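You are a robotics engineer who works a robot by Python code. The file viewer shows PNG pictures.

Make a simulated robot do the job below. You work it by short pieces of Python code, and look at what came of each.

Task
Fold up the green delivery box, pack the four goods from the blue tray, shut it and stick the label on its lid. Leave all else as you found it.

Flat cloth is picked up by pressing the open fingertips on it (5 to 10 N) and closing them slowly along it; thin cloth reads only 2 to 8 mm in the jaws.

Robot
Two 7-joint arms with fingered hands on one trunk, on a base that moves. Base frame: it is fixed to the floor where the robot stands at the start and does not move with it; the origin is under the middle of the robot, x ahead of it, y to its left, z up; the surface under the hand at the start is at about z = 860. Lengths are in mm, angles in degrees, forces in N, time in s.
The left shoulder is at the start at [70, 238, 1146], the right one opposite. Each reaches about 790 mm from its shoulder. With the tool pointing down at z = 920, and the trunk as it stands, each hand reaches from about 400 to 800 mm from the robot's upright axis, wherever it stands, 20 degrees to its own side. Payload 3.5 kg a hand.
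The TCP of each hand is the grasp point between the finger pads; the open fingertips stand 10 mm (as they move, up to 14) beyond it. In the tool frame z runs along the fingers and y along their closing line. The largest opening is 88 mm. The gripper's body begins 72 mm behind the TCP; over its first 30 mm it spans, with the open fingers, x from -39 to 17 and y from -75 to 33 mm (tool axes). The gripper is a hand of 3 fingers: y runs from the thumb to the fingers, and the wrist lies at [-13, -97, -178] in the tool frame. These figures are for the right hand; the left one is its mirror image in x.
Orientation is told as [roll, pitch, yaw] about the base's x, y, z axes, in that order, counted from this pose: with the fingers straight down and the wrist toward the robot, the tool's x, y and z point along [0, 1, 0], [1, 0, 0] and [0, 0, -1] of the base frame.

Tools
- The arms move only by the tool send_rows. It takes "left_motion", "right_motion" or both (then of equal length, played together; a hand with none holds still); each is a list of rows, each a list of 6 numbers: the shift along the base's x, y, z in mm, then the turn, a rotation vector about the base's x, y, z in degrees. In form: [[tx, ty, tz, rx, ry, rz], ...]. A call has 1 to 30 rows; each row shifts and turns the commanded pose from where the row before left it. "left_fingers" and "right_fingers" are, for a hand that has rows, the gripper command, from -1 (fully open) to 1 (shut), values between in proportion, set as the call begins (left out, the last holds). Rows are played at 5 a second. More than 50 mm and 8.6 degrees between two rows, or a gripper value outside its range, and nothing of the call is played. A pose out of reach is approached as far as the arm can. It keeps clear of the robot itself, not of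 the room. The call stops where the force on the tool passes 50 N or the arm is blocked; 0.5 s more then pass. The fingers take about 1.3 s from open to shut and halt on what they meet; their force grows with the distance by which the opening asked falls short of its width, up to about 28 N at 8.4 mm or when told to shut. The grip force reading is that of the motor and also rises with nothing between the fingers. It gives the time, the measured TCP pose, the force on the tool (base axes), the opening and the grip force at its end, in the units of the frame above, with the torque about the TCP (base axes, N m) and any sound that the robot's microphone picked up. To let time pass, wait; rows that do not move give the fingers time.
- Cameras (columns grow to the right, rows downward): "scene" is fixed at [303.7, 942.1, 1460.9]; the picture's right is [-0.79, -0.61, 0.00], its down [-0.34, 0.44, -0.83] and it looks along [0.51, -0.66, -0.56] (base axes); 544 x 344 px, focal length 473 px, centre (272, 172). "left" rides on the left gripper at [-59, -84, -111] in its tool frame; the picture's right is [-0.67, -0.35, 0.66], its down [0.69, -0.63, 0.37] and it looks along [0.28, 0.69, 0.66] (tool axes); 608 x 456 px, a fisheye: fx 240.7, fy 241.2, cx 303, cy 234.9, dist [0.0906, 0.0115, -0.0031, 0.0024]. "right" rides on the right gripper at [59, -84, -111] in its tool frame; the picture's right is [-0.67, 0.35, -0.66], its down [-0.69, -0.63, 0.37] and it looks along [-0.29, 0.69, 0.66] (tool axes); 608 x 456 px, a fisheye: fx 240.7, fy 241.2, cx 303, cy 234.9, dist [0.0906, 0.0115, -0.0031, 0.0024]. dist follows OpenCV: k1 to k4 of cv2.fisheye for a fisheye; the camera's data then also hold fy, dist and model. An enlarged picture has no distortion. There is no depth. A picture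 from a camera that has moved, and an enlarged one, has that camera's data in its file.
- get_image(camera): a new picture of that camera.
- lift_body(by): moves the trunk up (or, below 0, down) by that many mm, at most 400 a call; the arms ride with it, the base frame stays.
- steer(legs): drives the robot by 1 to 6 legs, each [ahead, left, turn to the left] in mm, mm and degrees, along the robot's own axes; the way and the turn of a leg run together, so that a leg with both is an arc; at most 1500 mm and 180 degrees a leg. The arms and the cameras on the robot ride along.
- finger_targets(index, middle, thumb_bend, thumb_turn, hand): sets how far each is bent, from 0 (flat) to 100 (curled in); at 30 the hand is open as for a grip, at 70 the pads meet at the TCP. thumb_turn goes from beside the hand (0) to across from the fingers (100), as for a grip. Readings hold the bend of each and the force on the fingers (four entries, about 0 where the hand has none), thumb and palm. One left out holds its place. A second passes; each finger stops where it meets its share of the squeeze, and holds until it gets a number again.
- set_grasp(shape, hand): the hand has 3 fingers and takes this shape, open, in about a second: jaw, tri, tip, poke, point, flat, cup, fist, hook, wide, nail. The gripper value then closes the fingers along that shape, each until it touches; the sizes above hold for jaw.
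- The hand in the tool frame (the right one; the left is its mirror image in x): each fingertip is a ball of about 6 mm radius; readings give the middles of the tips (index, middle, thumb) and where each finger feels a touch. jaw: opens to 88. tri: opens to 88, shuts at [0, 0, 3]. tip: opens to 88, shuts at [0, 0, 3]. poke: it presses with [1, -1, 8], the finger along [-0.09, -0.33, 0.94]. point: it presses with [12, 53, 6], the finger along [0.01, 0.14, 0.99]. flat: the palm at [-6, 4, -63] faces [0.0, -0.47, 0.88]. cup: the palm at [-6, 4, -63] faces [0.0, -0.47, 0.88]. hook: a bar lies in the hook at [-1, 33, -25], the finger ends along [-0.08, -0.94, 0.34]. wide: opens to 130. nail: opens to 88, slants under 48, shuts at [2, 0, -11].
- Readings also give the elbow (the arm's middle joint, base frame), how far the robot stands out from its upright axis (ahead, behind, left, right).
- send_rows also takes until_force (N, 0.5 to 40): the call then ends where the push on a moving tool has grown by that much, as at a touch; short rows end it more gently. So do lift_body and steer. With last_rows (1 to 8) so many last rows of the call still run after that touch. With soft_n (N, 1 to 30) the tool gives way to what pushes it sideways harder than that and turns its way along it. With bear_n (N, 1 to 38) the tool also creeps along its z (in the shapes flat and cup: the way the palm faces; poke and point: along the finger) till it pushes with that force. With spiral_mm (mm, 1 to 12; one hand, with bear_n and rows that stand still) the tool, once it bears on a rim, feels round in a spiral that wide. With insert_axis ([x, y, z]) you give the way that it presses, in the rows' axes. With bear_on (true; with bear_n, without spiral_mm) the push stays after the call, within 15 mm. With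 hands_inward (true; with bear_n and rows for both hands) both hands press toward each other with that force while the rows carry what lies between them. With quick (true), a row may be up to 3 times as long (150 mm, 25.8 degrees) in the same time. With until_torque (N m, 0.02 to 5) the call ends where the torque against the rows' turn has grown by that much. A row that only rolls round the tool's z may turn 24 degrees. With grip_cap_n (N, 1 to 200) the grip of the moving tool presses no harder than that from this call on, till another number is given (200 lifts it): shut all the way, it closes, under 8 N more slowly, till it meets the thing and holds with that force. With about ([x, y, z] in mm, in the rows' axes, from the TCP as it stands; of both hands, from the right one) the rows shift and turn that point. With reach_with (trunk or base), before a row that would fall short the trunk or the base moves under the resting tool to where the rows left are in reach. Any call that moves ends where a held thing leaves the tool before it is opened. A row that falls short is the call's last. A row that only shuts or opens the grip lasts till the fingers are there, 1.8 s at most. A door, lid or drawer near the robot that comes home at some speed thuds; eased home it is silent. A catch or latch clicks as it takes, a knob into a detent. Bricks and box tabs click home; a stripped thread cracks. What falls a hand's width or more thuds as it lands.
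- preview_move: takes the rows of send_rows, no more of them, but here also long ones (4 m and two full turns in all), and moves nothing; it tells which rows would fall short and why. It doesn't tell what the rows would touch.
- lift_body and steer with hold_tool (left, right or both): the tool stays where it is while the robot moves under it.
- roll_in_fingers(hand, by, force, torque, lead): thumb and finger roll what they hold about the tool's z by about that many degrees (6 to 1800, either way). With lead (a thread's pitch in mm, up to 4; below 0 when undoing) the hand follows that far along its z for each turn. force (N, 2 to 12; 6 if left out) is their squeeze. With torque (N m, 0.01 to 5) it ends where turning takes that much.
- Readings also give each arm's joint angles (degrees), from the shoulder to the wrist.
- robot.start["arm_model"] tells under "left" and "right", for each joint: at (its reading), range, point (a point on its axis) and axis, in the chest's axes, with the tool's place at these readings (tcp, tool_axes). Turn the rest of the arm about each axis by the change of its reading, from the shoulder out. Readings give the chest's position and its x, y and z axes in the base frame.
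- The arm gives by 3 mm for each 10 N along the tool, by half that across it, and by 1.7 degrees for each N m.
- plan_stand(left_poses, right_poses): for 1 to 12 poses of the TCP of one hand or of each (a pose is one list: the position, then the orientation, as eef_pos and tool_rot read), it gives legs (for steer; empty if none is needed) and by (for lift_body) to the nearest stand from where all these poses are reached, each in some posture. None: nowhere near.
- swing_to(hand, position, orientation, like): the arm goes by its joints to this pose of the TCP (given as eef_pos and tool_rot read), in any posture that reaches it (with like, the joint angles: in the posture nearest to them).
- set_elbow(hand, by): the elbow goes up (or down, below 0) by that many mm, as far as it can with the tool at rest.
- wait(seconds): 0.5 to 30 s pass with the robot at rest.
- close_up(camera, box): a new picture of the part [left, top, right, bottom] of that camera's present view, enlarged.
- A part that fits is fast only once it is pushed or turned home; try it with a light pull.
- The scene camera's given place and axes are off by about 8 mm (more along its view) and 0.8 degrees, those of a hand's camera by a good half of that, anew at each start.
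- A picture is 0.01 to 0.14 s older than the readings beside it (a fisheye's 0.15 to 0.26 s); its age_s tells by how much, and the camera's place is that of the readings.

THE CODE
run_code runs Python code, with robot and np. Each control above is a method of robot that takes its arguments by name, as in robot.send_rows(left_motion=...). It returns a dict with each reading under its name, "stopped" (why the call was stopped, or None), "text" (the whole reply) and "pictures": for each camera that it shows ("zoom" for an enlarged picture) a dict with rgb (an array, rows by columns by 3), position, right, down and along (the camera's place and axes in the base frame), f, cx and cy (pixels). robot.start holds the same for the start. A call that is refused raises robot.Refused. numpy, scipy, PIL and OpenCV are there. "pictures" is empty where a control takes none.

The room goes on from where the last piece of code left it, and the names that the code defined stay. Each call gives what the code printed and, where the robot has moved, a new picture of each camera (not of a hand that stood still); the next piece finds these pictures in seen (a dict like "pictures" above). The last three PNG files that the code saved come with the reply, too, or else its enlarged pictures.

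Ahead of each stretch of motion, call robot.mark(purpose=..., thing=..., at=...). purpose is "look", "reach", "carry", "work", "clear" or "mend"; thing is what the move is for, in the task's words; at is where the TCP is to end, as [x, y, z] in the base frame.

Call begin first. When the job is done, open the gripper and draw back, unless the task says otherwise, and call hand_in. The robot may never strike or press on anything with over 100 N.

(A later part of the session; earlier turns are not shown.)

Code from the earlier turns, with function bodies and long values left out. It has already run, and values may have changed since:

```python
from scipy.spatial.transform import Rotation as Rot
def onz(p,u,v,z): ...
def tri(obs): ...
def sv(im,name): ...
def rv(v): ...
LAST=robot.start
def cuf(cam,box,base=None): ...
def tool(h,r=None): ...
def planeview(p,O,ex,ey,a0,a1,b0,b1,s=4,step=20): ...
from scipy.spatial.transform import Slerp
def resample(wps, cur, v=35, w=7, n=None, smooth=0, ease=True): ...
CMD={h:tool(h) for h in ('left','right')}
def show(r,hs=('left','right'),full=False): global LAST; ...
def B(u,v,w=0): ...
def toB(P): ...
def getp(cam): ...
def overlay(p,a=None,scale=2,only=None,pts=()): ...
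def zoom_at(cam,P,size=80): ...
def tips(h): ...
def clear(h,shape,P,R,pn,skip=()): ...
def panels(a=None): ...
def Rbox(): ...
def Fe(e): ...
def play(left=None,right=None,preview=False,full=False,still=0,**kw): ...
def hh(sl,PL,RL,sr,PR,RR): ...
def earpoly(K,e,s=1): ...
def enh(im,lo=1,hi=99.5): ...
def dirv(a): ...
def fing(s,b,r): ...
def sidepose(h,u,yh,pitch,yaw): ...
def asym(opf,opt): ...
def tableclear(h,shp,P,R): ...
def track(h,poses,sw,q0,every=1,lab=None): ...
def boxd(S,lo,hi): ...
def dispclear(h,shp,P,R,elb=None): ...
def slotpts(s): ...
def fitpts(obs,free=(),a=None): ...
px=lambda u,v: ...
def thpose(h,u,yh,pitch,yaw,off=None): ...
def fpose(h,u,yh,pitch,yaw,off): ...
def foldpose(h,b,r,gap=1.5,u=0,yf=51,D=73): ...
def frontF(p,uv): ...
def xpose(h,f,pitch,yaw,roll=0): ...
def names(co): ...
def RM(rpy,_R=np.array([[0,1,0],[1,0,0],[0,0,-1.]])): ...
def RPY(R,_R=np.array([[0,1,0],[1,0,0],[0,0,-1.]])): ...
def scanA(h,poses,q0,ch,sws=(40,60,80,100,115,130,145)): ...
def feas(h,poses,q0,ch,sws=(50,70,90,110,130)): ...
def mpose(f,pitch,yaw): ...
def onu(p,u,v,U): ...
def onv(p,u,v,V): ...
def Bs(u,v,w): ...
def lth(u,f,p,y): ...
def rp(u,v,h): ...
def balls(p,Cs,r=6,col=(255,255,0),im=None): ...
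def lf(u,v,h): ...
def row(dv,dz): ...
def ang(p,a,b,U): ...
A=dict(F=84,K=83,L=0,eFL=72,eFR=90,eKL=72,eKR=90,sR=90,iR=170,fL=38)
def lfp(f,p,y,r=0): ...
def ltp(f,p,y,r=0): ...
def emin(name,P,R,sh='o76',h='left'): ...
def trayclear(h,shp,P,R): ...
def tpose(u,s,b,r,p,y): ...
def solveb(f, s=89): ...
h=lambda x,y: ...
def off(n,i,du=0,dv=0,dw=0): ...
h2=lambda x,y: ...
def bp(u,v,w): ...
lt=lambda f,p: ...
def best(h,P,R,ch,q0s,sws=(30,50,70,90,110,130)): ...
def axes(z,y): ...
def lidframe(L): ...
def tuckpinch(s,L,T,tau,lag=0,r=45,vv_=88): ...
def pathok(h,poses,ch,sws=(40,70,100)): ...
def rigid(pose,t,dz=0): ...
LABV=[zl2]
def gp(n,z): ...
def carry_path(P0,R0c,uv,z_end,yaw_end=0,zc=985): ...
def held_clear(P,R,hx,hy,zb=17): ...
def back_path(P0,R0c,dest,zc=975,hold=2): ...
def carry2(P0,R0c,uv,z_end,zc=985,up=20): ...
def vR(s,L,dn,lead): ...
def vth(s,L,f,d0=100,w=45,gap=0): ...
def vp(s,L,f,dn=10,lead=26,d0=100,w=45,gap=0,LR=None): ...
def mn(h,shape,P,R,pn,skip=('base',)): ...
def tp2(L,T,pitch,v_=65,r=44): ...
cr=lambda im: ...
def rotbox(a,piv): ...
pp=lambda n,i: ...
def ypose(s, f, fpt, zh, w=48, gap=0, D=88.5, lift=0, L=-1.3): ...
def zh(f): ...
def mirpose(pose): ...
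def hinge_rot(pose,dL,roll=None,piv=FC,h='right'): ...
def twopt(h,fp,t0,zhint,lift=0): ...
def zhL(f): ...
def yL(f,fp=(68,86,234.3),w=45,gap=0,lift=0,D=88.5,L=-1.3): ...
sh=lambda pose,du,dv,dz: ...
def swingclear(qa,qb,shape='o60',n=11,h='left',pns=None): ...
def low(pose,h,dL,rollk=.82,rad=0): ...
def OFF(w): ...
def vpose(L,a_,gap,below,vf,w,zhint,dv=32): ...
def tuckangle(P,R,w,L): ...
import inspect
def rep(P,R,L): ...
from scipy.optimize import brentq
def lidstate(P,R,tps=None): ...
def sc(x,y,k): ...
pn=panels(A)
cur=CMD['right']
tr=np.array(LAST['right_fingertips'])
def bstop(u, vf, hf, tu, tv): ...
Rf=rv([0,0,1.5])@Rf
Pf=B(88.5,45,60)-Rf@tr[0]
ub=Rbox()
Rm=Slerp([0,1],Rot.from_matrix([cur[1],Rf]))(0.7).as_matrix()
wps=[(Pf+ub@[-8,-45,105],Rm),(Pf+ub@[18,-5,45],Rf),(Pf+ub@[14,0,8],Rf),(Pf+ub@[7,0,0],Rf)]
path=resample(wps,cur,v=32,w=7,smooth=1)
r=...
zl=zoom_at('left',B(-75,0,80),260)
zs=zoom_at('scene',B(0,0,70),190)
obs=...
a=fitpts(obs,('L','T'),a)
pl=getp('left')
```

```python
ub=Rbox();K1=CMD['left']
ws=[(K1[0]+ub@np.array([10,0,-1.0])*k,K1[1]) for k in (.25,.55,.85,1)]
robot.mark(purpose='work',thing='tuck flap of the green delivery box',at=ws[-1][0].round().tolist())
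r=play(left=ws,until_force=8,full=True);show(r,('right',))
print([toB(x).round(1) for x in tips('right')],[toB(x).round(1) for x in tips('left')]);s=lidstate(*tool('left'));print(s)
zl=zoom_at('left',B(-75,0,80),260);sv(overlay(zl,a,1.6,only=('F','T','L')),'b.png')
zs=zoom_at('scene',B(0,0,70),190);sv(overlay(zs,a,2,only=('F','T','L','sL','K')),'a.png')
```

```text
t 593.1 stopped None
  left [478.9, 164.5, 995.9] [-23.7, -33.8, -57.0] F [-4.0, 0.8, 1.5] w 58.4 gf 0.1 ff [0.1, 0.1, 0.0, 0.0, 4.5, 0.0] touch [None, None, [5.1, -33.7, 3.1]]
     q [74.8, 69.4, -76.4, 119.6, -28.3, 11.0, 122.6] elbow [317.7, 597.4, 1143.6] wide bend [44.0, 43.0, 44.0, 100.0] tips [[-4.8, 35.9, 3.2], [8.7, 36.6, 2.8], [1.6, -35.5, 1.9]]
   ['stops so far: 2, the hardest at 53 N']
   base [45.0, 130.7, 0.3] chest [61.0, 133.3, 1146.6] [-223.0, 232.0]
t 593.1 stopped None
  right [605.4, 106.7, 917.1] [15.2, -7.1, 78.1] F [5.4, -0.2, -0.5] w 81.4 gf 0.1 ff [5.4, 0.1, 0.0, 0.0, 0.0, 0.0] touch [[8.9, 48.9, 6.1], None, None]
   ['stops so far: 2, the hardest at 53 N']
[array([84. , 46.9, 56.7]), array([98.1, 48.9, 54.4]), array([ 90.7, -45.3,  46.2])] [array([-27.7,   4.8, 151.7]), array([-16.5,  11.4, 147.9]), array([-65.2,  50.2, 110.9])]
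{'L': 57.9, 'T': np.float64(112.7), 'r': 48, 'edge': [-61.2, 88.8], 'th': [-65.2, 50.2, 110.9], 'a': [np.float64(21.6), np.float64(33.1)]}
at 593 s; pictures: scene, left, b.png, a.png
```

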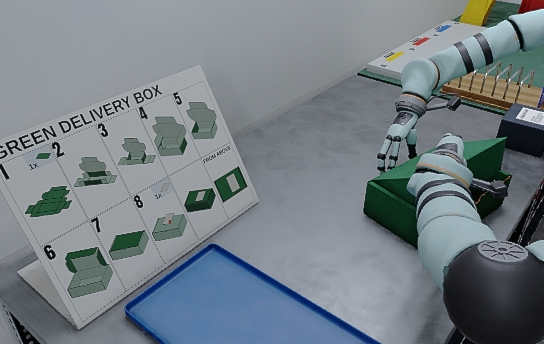

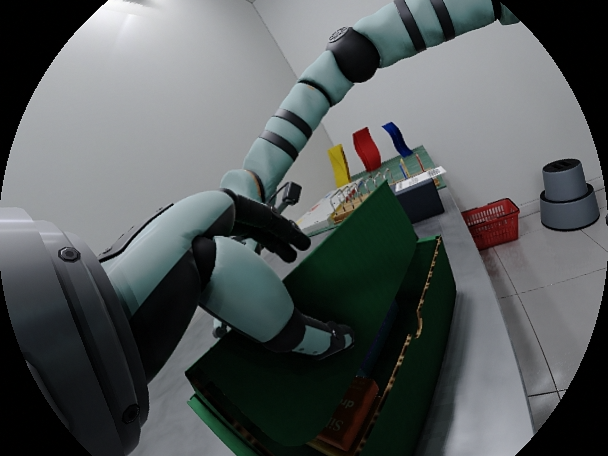

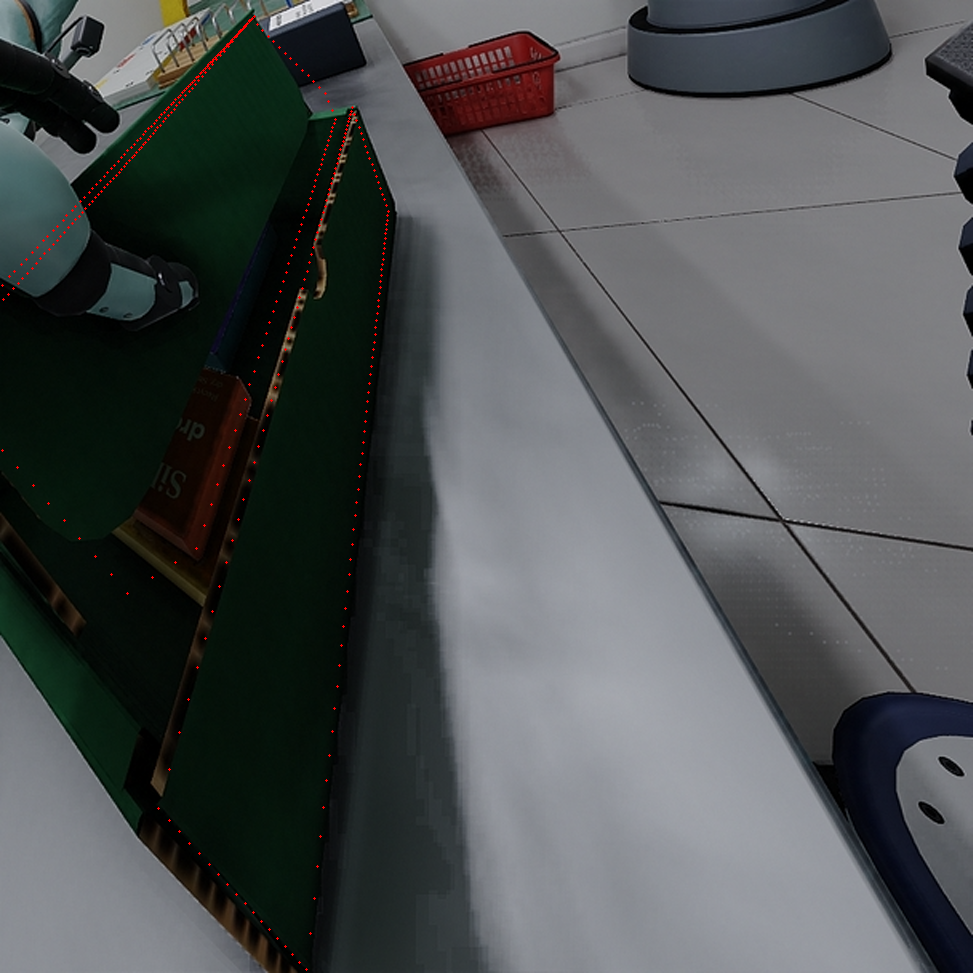

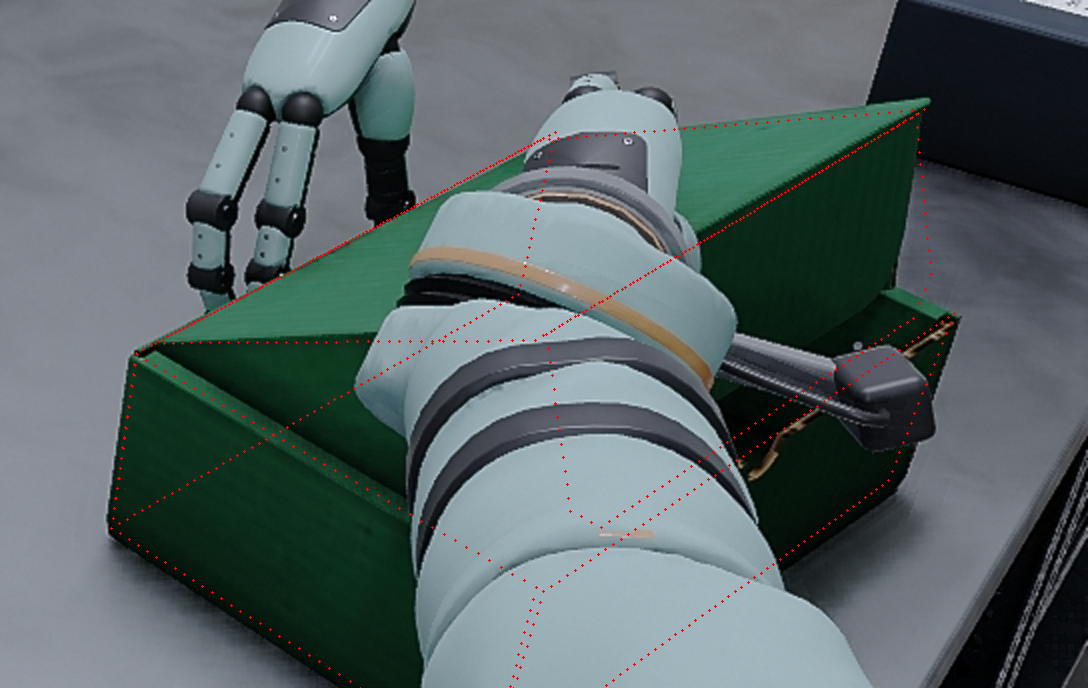

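```python
obs=[(zs,bp(81,124,76),sc(130,355,2)),(zs,bp(81,124,-2),sc(108,530,2)),(zs,pp('L',3),sc(927,100,2)),(zs,bp(-82,-121,75),sc(957,317,2)),(zs,bp(-81,-122,-2),sc(896,490,2)),
     (zl,bp(-82,-120,75),sc(353,112,1.6)),(zl,bp(-81,-122,-2),sc(396,212,1.6)),(zl,pp('T',0),sc(253,15,1.6)),(zl,pp('T',3),sc(128,522,1.6)),(zl,bp(-82,120,75),sc(160,792,1.6)),(zl,pp('T',4),sc(308,125,1.6))]
a=fitpts(obs,('L','T'),a);A.update(L=a['L'],T=a['T'])
tl=np.array([[-4.8,35.9,3.2],[9.0,36.0,2.5],[0.6,-35.7,2.0]])
Pc,Rc=tool('left');print([toB(Pc+Rc@t).round(1) for t in tl])
ax=Rbox()@[0,-1.,0]
def lpose(L,a_,v,roll,gap=0):
    o,d,n=lidframe(L);R=rv(ax*roll)@Rc;f=o+(154-a_)*d+(7.5+gap)*n+[0,v,0]
    P=B(*f)-R@tl[0];nn=Rbox()@n;low=min((R@(tl[1]-tl[0]))@nn,0);return P-nn*low,R
def thdrive(P,R,r0=45):
    t=toB(P+R@tl[2])[[0,2]]
    f=lambda L:np.linalg.norm(t-(lidframe(L)[0]+154*lidframe(L)[1])[[0,2]])-r0
    L=brentq(f,45,np.degrees(np.arctan2(80.5-t[0],t[1]-75)));cr=(lidframe(L)[0]+154*lidframe(L)[1])[[0,2]];e=t-cr
    T=np.degrees(np.arctan2(-e[0],e[1]))%360+np.degrees(np.arcsin(7.6/r0))-L
    return round(L,1),round(T,1),(cr+69*np.array([-np.sin(np.radians(L+T)),np.cos(np.radians(L+T))])).round(1)
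print(thdrive(Pc,Rc,44),lidstate(Pc,Rc,tl.tolist()))
keys=[(63,21,5,3,3),(67,19,5,5,1),(69.5,18,5,4,0),(71.5,17,5,-6,0),(74,16,5,-16,0),(78,15,5,-22,0),(83,15,5,-24,0),(87,15,5,-24,0),(91,15,5,-24,0)]
for k in keys:
    P,R=lpose(*k);s=lidstate(P,R,tl.tolist());aa=dict(A,L=s['L'],T=max(s['T'],100 if s['L']<75 else 180-s['L']-6))
    try: td=thdrive(P,R,44)
    except Exception: td=None
    print(k,P.round(),RPY(R),s,td);print('      ',clear('left','o60',P,R,panels(aa),skip=('base',)))
```

```text
pose [515.54, 125.69, -13.55, 60.57, 110.99] res [1.0, -1.9, -1.1, 0.3, 0.1, 1.4, -0.9, 1.3, -1.2, 0.9, 1.7, -1.0, 0.0, 2.2, -2.4, -0.7, 6.1, -2.5, -0.2, 0.2, -0.5, 0.9]
[array([-26.6,   4.1, 151.7]), array([-15.6,  11.6, 147.7]), array([-65.6,  48.6, 111. ])]
(59.6, np.float64(112.8), array([-61.5,  84.6])) {'L': 57.6, 'T': np.float64(112.2), 'r': 49, 'edge': [-61.7, 89.5], 'th': [-65.6, 48.6, 111.0], 'a': [np.float64(22.5), np.float64(33.9)]}
(63, 21, 5, 3, 3) [474. 167. 988.] [-21.2 -36.  -58.5] {'L': 61.7, 'T': np.float64(109.3), 'r': 48, 'edge': [-65.9, 79.8], 'th': [-70.1, 49.4, 102.0], 'a': [np.float64(20.8), np.float64(32.2)]} (63.3, np.float64(109.5), array([-65.7,  75.6]))
       {'idx': ('L', -1), 'mid': ('L', 1), 'th': ('T', 0), 'palm': ('L', 8), 'body': ('L', 6)}
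(67, 19, 5, 5, 1) [467. 168. 978.] [-19.4 -37.4 -59.5] {'L': 66.6, 'T': np.float64(104.2), 'r': 47, 'edge': [-71.9, 68.1], 'th': [-75.8, 49.4, 91.6], 'a': [np.float64(18.9), np.float64(30.5)]} (67.7, np.float64(104.0), array([-72. ,  65.1]))
       {'idx': ('L', -1), 'mid': ('L', 0), 'th': ('T', 0), 'palm': ('L', 10), 'body': ('L', 8)}
(69.5, 18, 5, 4, 0) [463. 169. 973.] [-20.3 -36.7 -59. ] {'L': 69.5, 'T': np.float64(98.8), 'r': 46, 'edge': [-77.8, 61.4], 'th': [-80.4, 49.4, 86.3], 'a': [np.float64(18.0), np.float64(29.6)]} (70.1, np.float64(98.5), array([-78. ,  59.7]))
       {'idx': ('L', -1), 'mid': ('L', -1), 'th': ('T', 1), 'palm': ('T', 12), 'body': ('L', 10)}
(71.5, 17, 5, -6, 0) [458. 170. 973.] [-28.4 -29.4 -54.5] {'L': 71.5, 'T': np.float64(83.2), 'r': 41, 'edge': [-95.0, 61.5], 'th': [-89.6, 49.4, 90.6], 'a': [np.float64(17.0), np.float64(28.5)]} (70.3, np.float64(84.8), array([-93.5,  64.2]))
       {'idx': ('L', 0), 'mid': ('L', -2), 'th': ('F', 9), 'palm': ('L', 18), 'body': ('L', 14)}
(74, 16, 5, -16, 0) [453. 172. 974.] [-35.5 -21.6 -51.5] {'L': 74.0, 'T': np.float64(63.5), 'r': 37, 'edge': [-114.1, 66.6], 'th': [-97.7, 49.4, 95.7], 'a': [np.float64(16.0), np.float64(26.9)]} (71.0, np.float64(71.1), array([-107.5,   70.8]))
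       {'idx': ('L', 3), 'mid': ('L', -2), 'th': ('T', 14), 'palm': ('L', 25), 'body': ('L', 20)}
(78, 15, 5, -22, 0) [448. 173. 969.] [-39.3 -16.8 -50.2] {'L': 78.0, 'T': np.float64(45.2), 'r': 36, 'edge': [-127.8, 69.2], 'th': [-104.1, 49.4, 93.8], 'a': [np.float64(15.0), np.float64(25.1)]} (73.8, np.float64(59.5), array([-117.6,   70.7]))
       {'idx': ('L', 5), 'mid': ('L', -2), 'th': ('T', 19), 'palm': ('L', 30), 'body': ('L', 25)}
(83, 15, 5, -24, 0) [445. 174. 960.] [-40.6 -15.2 -49.9] {'L': 83.0, 'T': np.float64(32.8), 'r': 37, 'edge': [-134.5, 63.8], 'th': [-107.9, 49.4, 85.0], 'a': [np.float64(15.0), np.float64(24.3)]} (77.8, np.float64(52.7), array([-122.5,   62.6]))
       {'idx': ('L', 6), 'mid': ('L', -2), 'th': ('F', 20), 'palm': ('L', 33), 'body': ('L', 29)}
(87, 15, 5, -24, 0) [443. 174. 951.] [-40.6 -15.2 -49.9] {'L': 87.0, 'T': np.float64(25.6), 'r': 37, 'edge': [-137.0, 56.5], 'th': [-109.7, 49.4, 76.1], 'a': [np.float64(15.0), np.float64(23.8)]} (81.3, np.float64(48.9), array([-124.4,   53.7]))
       {'idx': ('L', 7), 'mid': ('L', -2), 'th': ('F', 21), 'palm': ('L', 35), 'body': ('L', 30)}
(91, 15, 5, -24, 0) [442. 174. 942.] [-40.6 -15.2 -49.9] {'L': 91.0, 'T': np.float64(18.6), 'r': 38, 'edge': [-138.5, 49.1], 'th': [-111.0, 49.4, 67.0], 'a': [np.float64(15.0), np.float64(23.2)]} (84.8, np.float64(45.1), array([-125.8,   44.7]))
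       {'idx': ('L', 7), 'mid': ('L', -2), 'th': ('F', 19), 'palm': ('F', 36), 'body': ('F', 27)}
at 593 s; pictures: none, as the robot has not moved
```

```python
wl=[lpose(*k) for k in keys[:7]]+[lpose(85,15,5,-24,0)]
path=resample(wl,CMD['left'],v=7,w=4,ease=False)
print(len(path))
robot.mark(purpose='work',thing='lid of the green delivery box',at=path[-1][0].round().tolist())
r=play(left=path,until_force=10,full=True);show(r,('right',))
print([toB(x).round(1) for x in tips('right')],[toB(x).round(1) for x in tips('left')]);s=lidstate(*tool('left'));print(s)
a=dict(A,L=s['L'],T=95)
zl=zoom_at('left',B(-75,0,80),260);sv(enh(overlay(zl,None,1.6)),'b.png')
zs=zoom_at('scene',B(0,0,70),190);sv(overlay(zs,a,2,only=('F','L','sL','K')),'a.png')
```

```text
13
t 596.6 stopped None
  left [443.3, 173.9, 954.9] [-40.4, -15.5, -50.0] F [0.3, -0.4, 1.5] w 58.5 gf 0.1 ff [0.1, 2.0, 0.0, 0.1, 0.0, 0.1] touch [None, [12.7, 32.9, 10.1], None]
     q [84.4, 68.7, -92.3, 118.4, -22.8, 17.4, 133.3] elbow [327.7, 585.4, 1170.2] wide bend [44.0, 45.0, 42.0, 99.0] tips [[-5.5, 34.8, 2.8], [8.6, 33.4, 2.9], [-0.6, -36.4, 2.9]]
   ['stops so far: 2, the hardest at 53 N']
   base [45.0, 130.7, 0.3] chest [60.9, 133.0, 1146.6] [-223.0, 232.0]
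t 596.6 stopped None
  right [604.0, 106.9, 918.5] [15.4, -7.2, 78.5] F [0.0, 0.0, 0.4] w 81.4 gf 0.1 ff [0.0, 0.0, 0.0, 0.0, 0.1, 0.0] touch None
   ['stops so far: 2, the hardest at 53 N']
[array([83.8, 48.5, 59.5]), array([96.9, 49.6, 55.8]), array([ 91.3, -44.7,  47.5])] [array([-58.4,   5.4, 102.3]), array([-51.2,  13.3,  93. ]), array([-110.7,   48.6,   80.1])]
{'L': 85.4, 'T': np.float64(26.7), 'r': 38, 'edge': [-136.9, 61.3], 'th': [-110.7, 48.6, 80.1], 'a': [np.float64(13.3), np.float64(21.3)]}
at 597 s; pictures: scene, left, b.png, a.png
```

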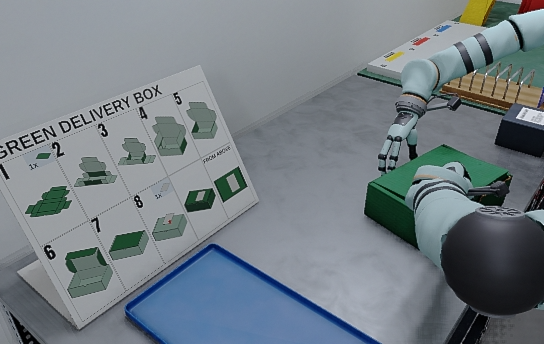

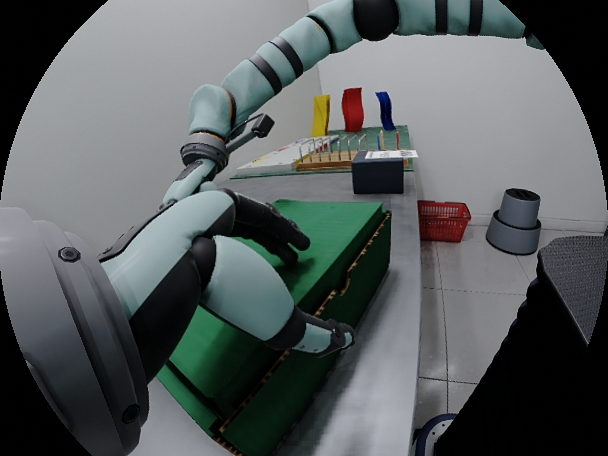

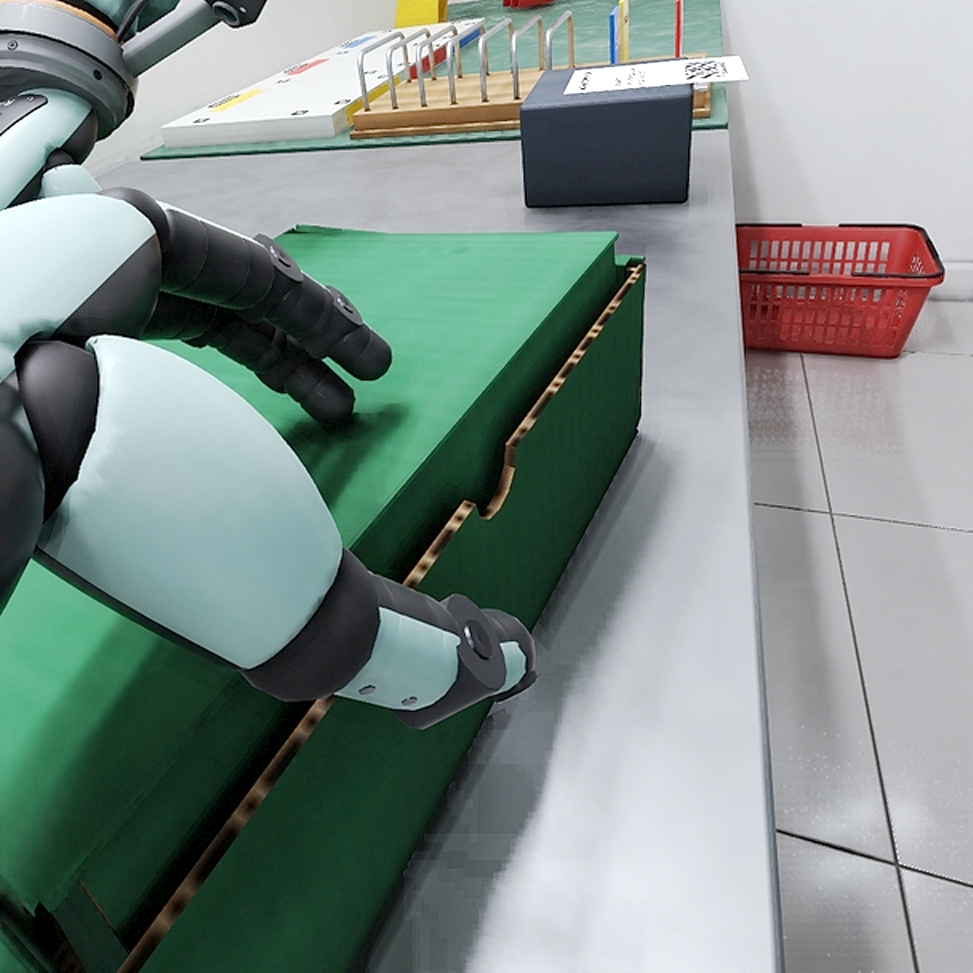

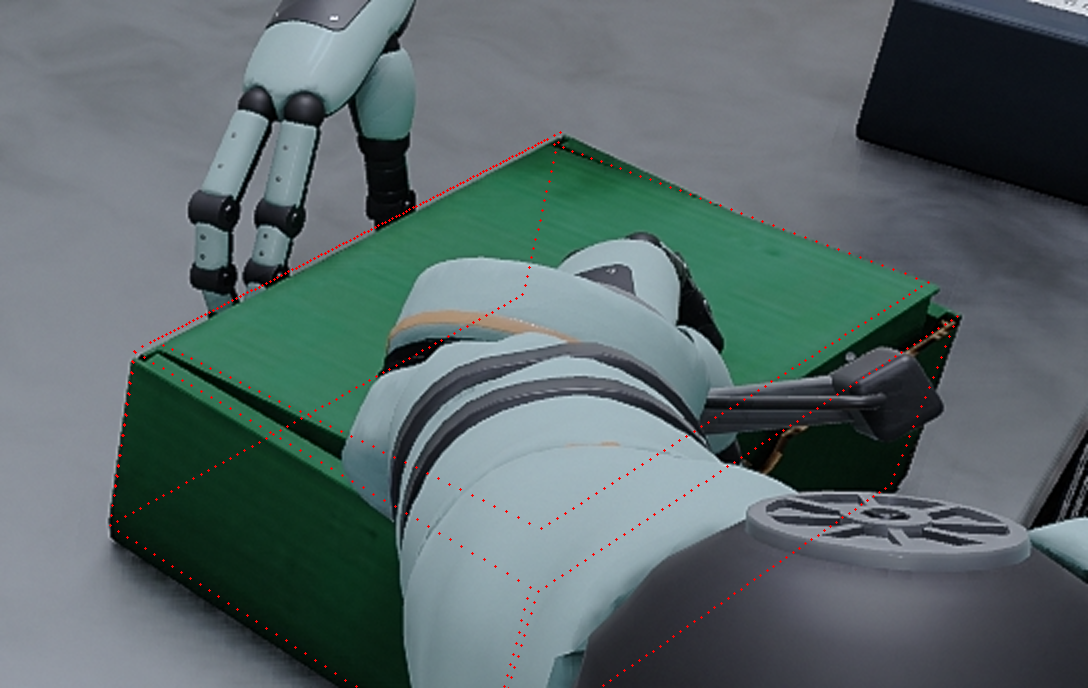

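```python
LABV.append(zoom_at('left',[430,-285,932],70))
K2=CMD['left']
ws=[(K2[0]+ub@np.array([-1,0,-22.0])*k,K2[1]) for k in np.linspace(0,1,9)[1:]]
robot.mark(purpose='work',thing='lid of the green delivery box',at=(K2[0]+[0,0,-16]).round().tolist())
r=play(left=ws,until_force=7,full=True)
print([toB(x).round(1) for x in tips('left')]);s=lidstate(*tool('left'));print(s)
zl=zoom_at('left',B(-75,0,80),260);sv(enh(overlay(zl,None,1.6)),'b.png')
zs=zoom_at('scene',B(0,0,70),190);sv(overlay(zs,None,2),'a.png')
sv(overlay(LABV[-1],None,1.5),'c.png')
```

```text
t 598.7 stopped stopped in row 8 (left hand): the force on the tool changed by as much as was asked; the commanded pose now lies on the row's line, as far along as the tool got
  left [443.8, 173.0, 941.0] [-40.3, -15.6, -50.0] F [0.5, 0.1, 3.6] w 59.9 gf 0.1 ff [0.0, 2.9, 0.0, 0.0, 0.1, 0.0] touch [None, [12.6, 36.0, 10.0], None]
     q [81.7, 67.4, -91.6, 117.0, -22.9, 17.1, 131.3] elbow [331.0, 580.2, 1156.0] wide bend [44.0, 43.0, 42.0, 99.0] tips [[-5.5, 34.8, 2.8], [10.1, 36.5, 2.8], [-0.6, -36.4, 2.9]]
   ['stops so far: 2, the hardest at 53 N']
   base [45.0, 130.7, 0.3] chest [60.7, 132.9, 1146.6] [-224.0, 230.0]
[array([-57.7,   4.7,  88.4]), array([-47.2,  11.7,  79.2]), array([-110. ,   47.8,   66.2])]
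{'L': 91.5, 'T': np.float64(17.9), 'r': 37, 'edge': [-138.5, 48.1], 'th': [-110.0, 47.8, 66.2], 'a': [np.float64(16.2), np.float64(26.5)]}
at 599 s; pictures: scene, left, b.png, a.png, c.png
```

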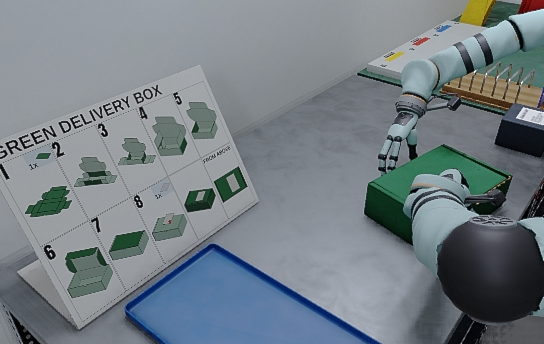

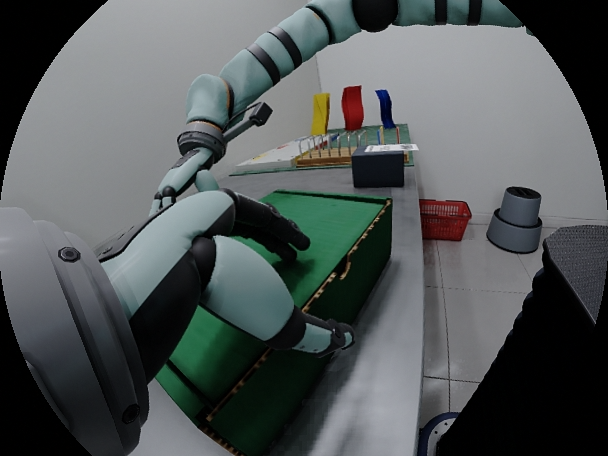

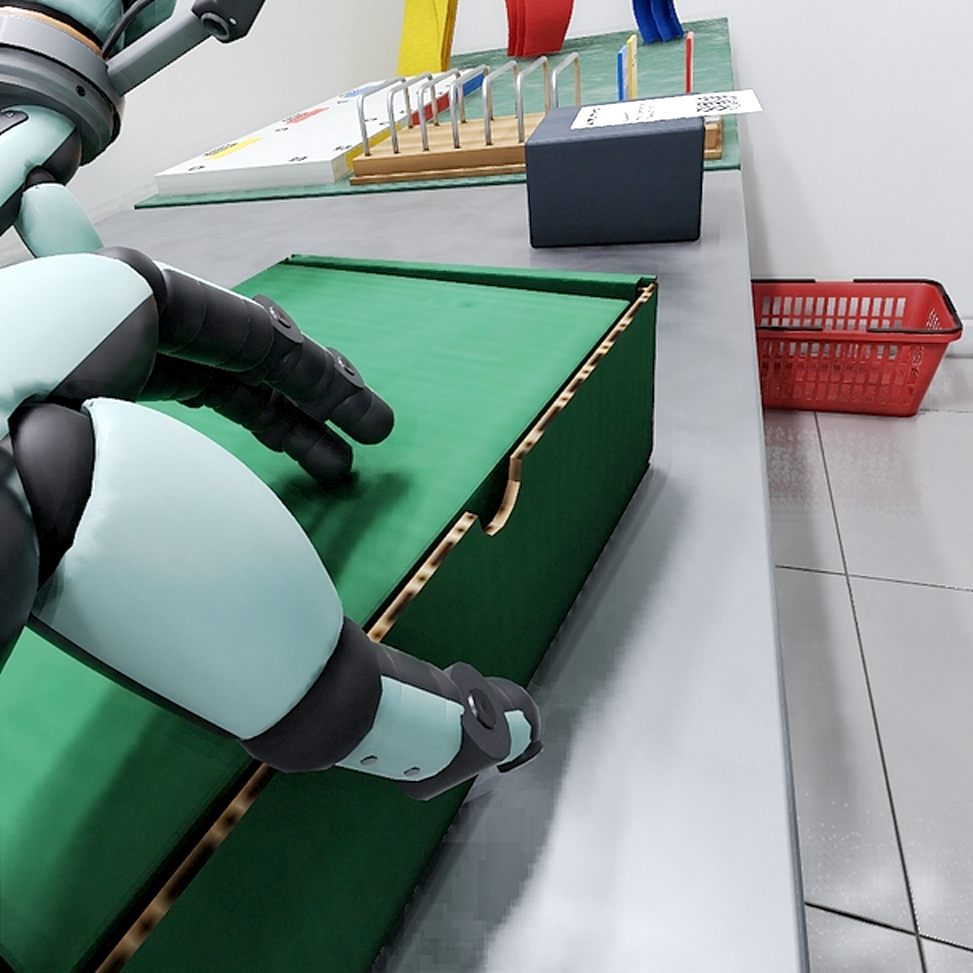

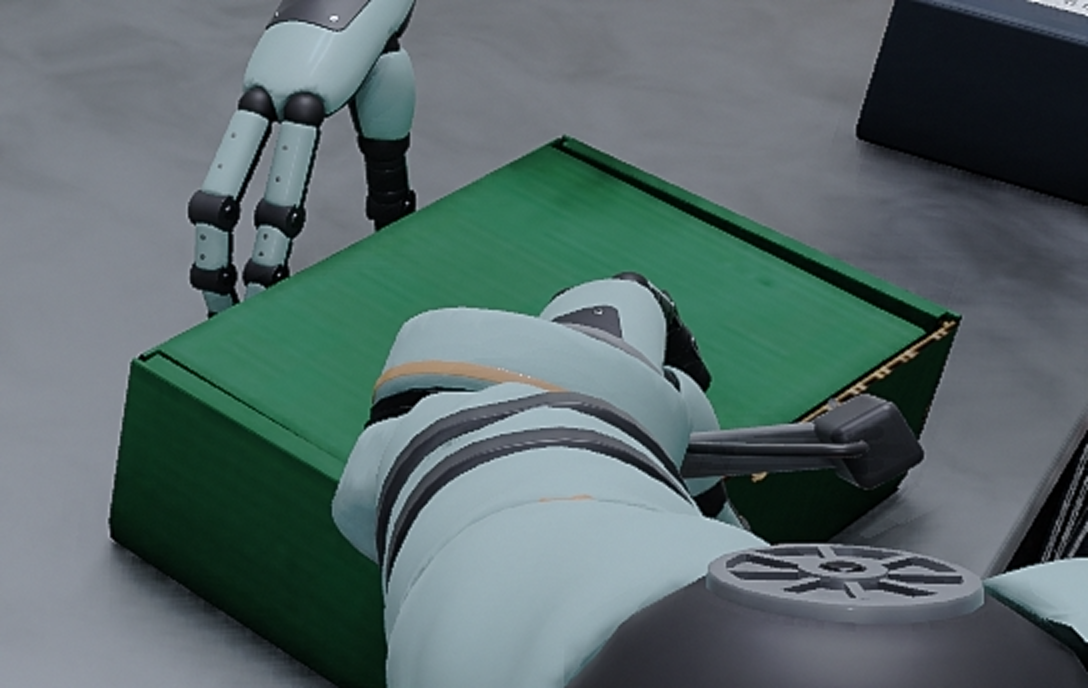

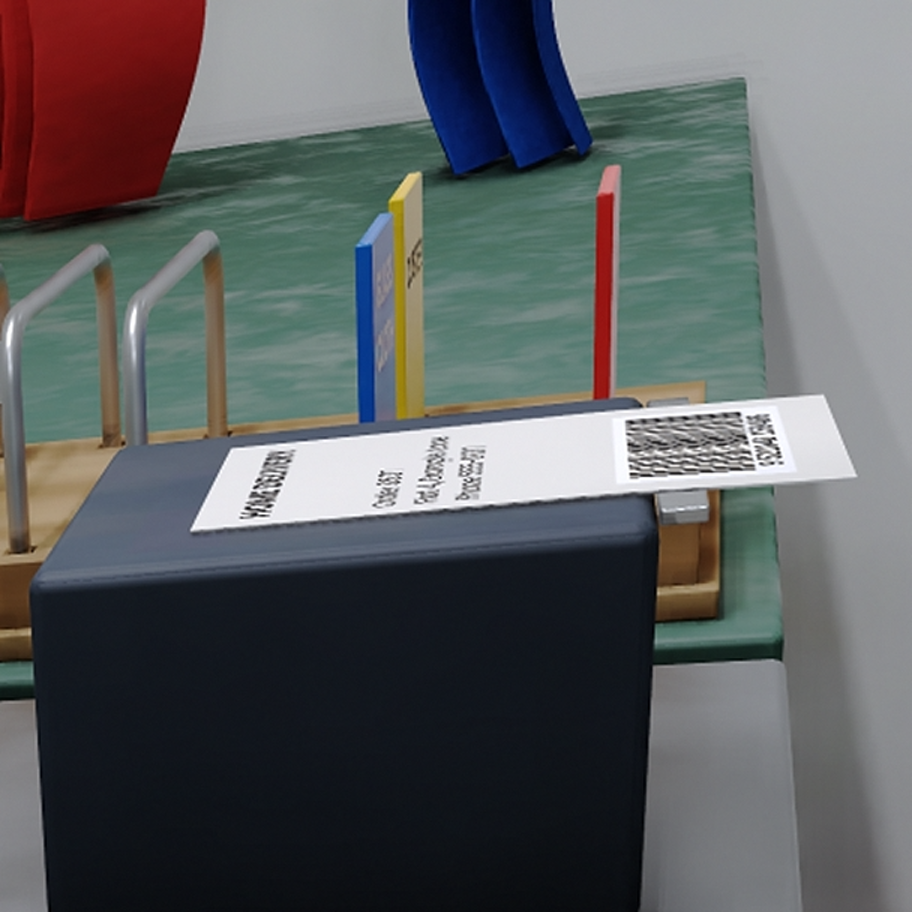

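```python
zsl=zoom_at('scene',[420,-285,925],80);sv(overlay(zsl,None,2),'a.png')
zll=zoom_at('left',[420,-285,925],76);sv(overlay(zll,None,1.6),'b.png')
zb=cuf('scene',[140,165,265,244],robot.get_image(camera='scene')['pictures']['scene']);sv(overlay(zb,None,2),'c.png')
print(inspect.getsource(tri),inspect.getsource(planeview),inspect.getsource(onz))
```

```text
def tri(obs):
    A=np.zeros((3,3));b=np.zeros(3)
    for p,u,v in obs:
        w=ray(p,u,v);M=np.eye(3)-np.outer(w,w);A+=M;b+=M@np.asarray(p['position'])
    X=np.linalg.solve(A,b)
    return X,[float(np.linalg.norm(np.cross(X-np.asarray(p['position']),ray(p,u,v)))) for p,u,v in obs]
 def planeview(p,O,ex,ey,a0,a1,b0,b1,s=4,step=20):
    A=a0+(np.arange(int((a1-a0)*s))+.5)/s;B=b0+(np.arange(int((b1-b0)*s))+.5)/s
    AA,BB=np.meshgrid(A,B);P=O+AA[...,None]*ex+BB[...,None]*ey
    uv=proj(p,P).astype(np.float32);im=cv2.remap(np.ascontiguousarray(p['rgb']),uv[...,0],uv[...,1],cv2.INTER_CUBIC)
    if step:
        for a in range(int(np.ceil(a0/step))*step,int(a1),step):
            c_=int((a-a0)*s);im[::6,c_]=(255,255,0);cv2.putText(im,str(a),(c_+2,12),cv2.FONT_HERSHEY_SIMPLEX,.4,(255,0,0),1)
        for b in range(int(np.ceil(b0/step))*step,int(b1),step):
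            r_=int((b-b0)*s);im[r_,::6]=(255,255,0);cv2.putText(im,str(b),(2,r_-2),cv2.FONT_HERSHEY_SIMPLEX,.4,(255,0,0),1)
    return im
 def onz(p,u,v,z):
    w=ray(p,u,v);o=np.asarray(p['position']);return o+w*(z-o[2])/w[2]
at 599 s; pictures: a.png, b.png, c.png
```

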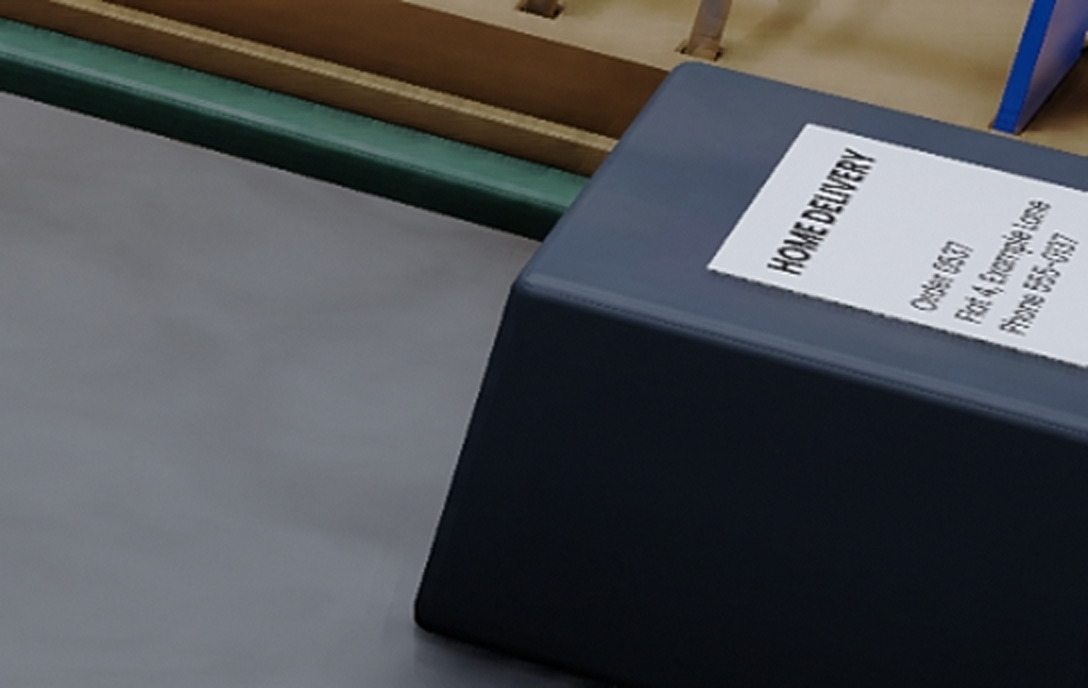

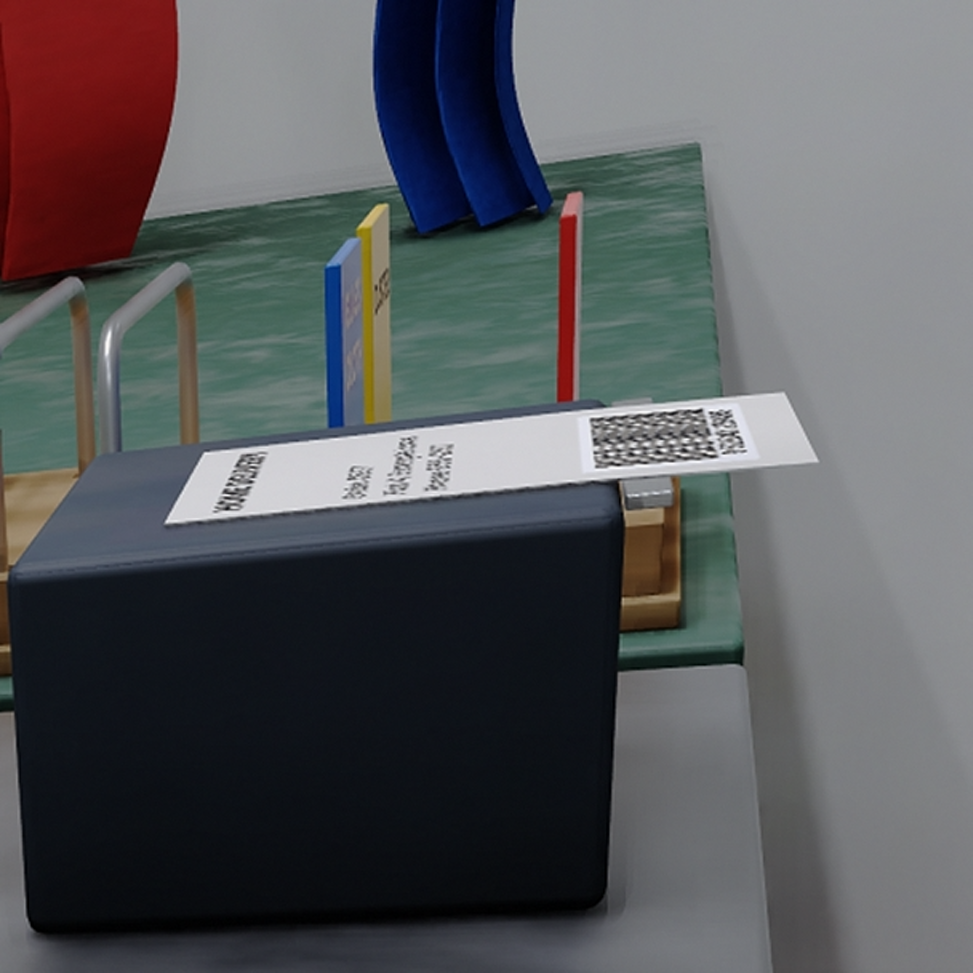

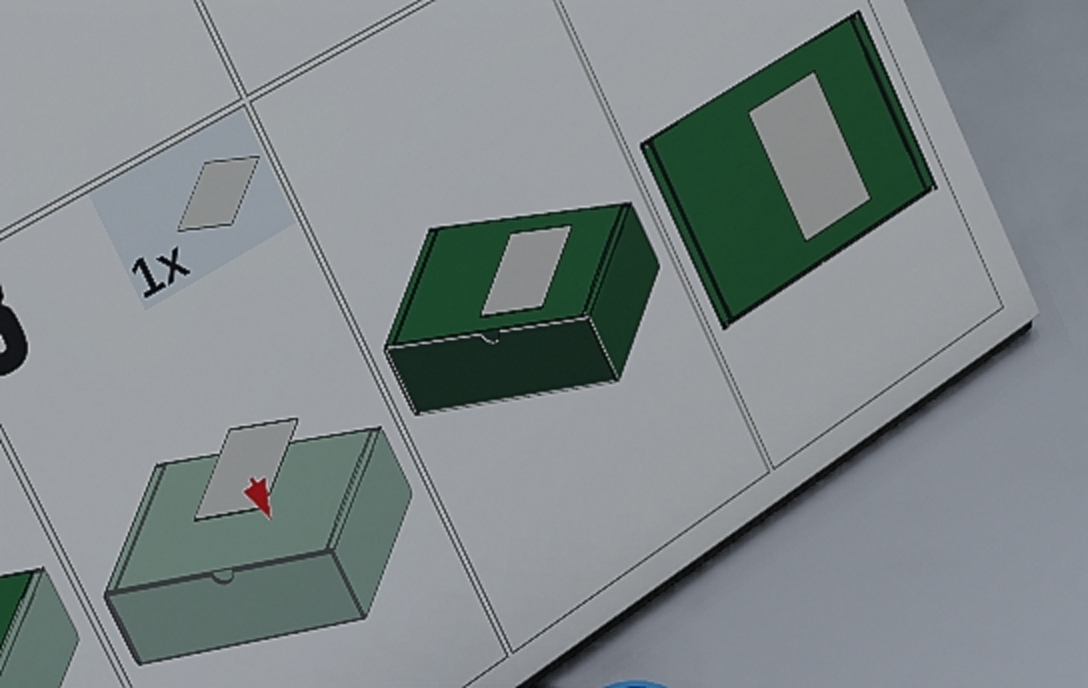

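```python
L1=LABV[-1]
c1,e=tri([(zsl,*sc(708,268,2)),(zll,*sc(165,523,1.6)),(L1,*sc(191,531,1.5))]);print(c1,e)
c2,e=tri([(zsl,*sc(808,124,2)),(zll,*sc(203,451,1.6)),(L1,*sc(231,448,1.5))]);print(c2,e)
for z_ in (929,931,933,935):
    print(z_,[onz(zll,*sc(x,y,1.6),z_)[:2].round(1).tolist() for x,y in ((165,523),(203,451),(819,461),(784,393))],[onz(zsl,*sc(x,y,2),z_)[:2].round(1).tolist() for x,y in ((708,268),(808,124))])
print('disp',tri([(zsl,*sc(418,620,2)),(zll,*sc(30,930,1.6))]),onz(zll,*sc(606,905,1.6),860),onz(zll,*sc(30,931,1.6),860),onz(zsl,*sc(418,625,2),860))
print([p['position'] for p in LABV],LABV[0]['rgb'].shape)
sv(overlay(LABV[0],None,1.5),'a.png')
```

```text
[ 471.1 -257.2  934.8] [1.0022685404601848, 1.0522533712509634, 1.3290214107054903]
[ 473.  -333.1  934.8] [0.9494079839723907, 1.0406085483932177, 1.3863526018522978]
929 [[475.7, -292.6], [477.8, -373.8], [353.4, -293.9], [355.4, -371.7]] [[474.0, -270.6], [475.8, -347.4]]
931 [[474.3, -282.2], [476.3, -361.9], [354.2, -283.5], [356.2, -359.8]] [[473.3, -266.0], [475.2, -342.6]]
933 [[472.8, -271.7], [474.9, -350.0], [355.0, -273.0], [356.9, -347.9]] [[472.7, -261.4], [474.5, -337.7]]
935 [[471.4, -261.3], [473.4, -338.0], [355.8, -262.5], [357.7, -336.0]] [[472.1, -256.9], [473.9, -332.9]]
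disp (array([ 498.3, -238.8,  859.6]), [0.21384893357288062, 0.21384893357299314]) [ 387.5 -241.3  860. ] [ 497.8 -237.4  860. ] [ 497.8 -236.1  860. ]
[array([ 363.1,  489.6, 1102.7]), array([ 395.7,  274.8, 1051.6])] (608, 608, 3)
at 599 s; pictures: a.png
```

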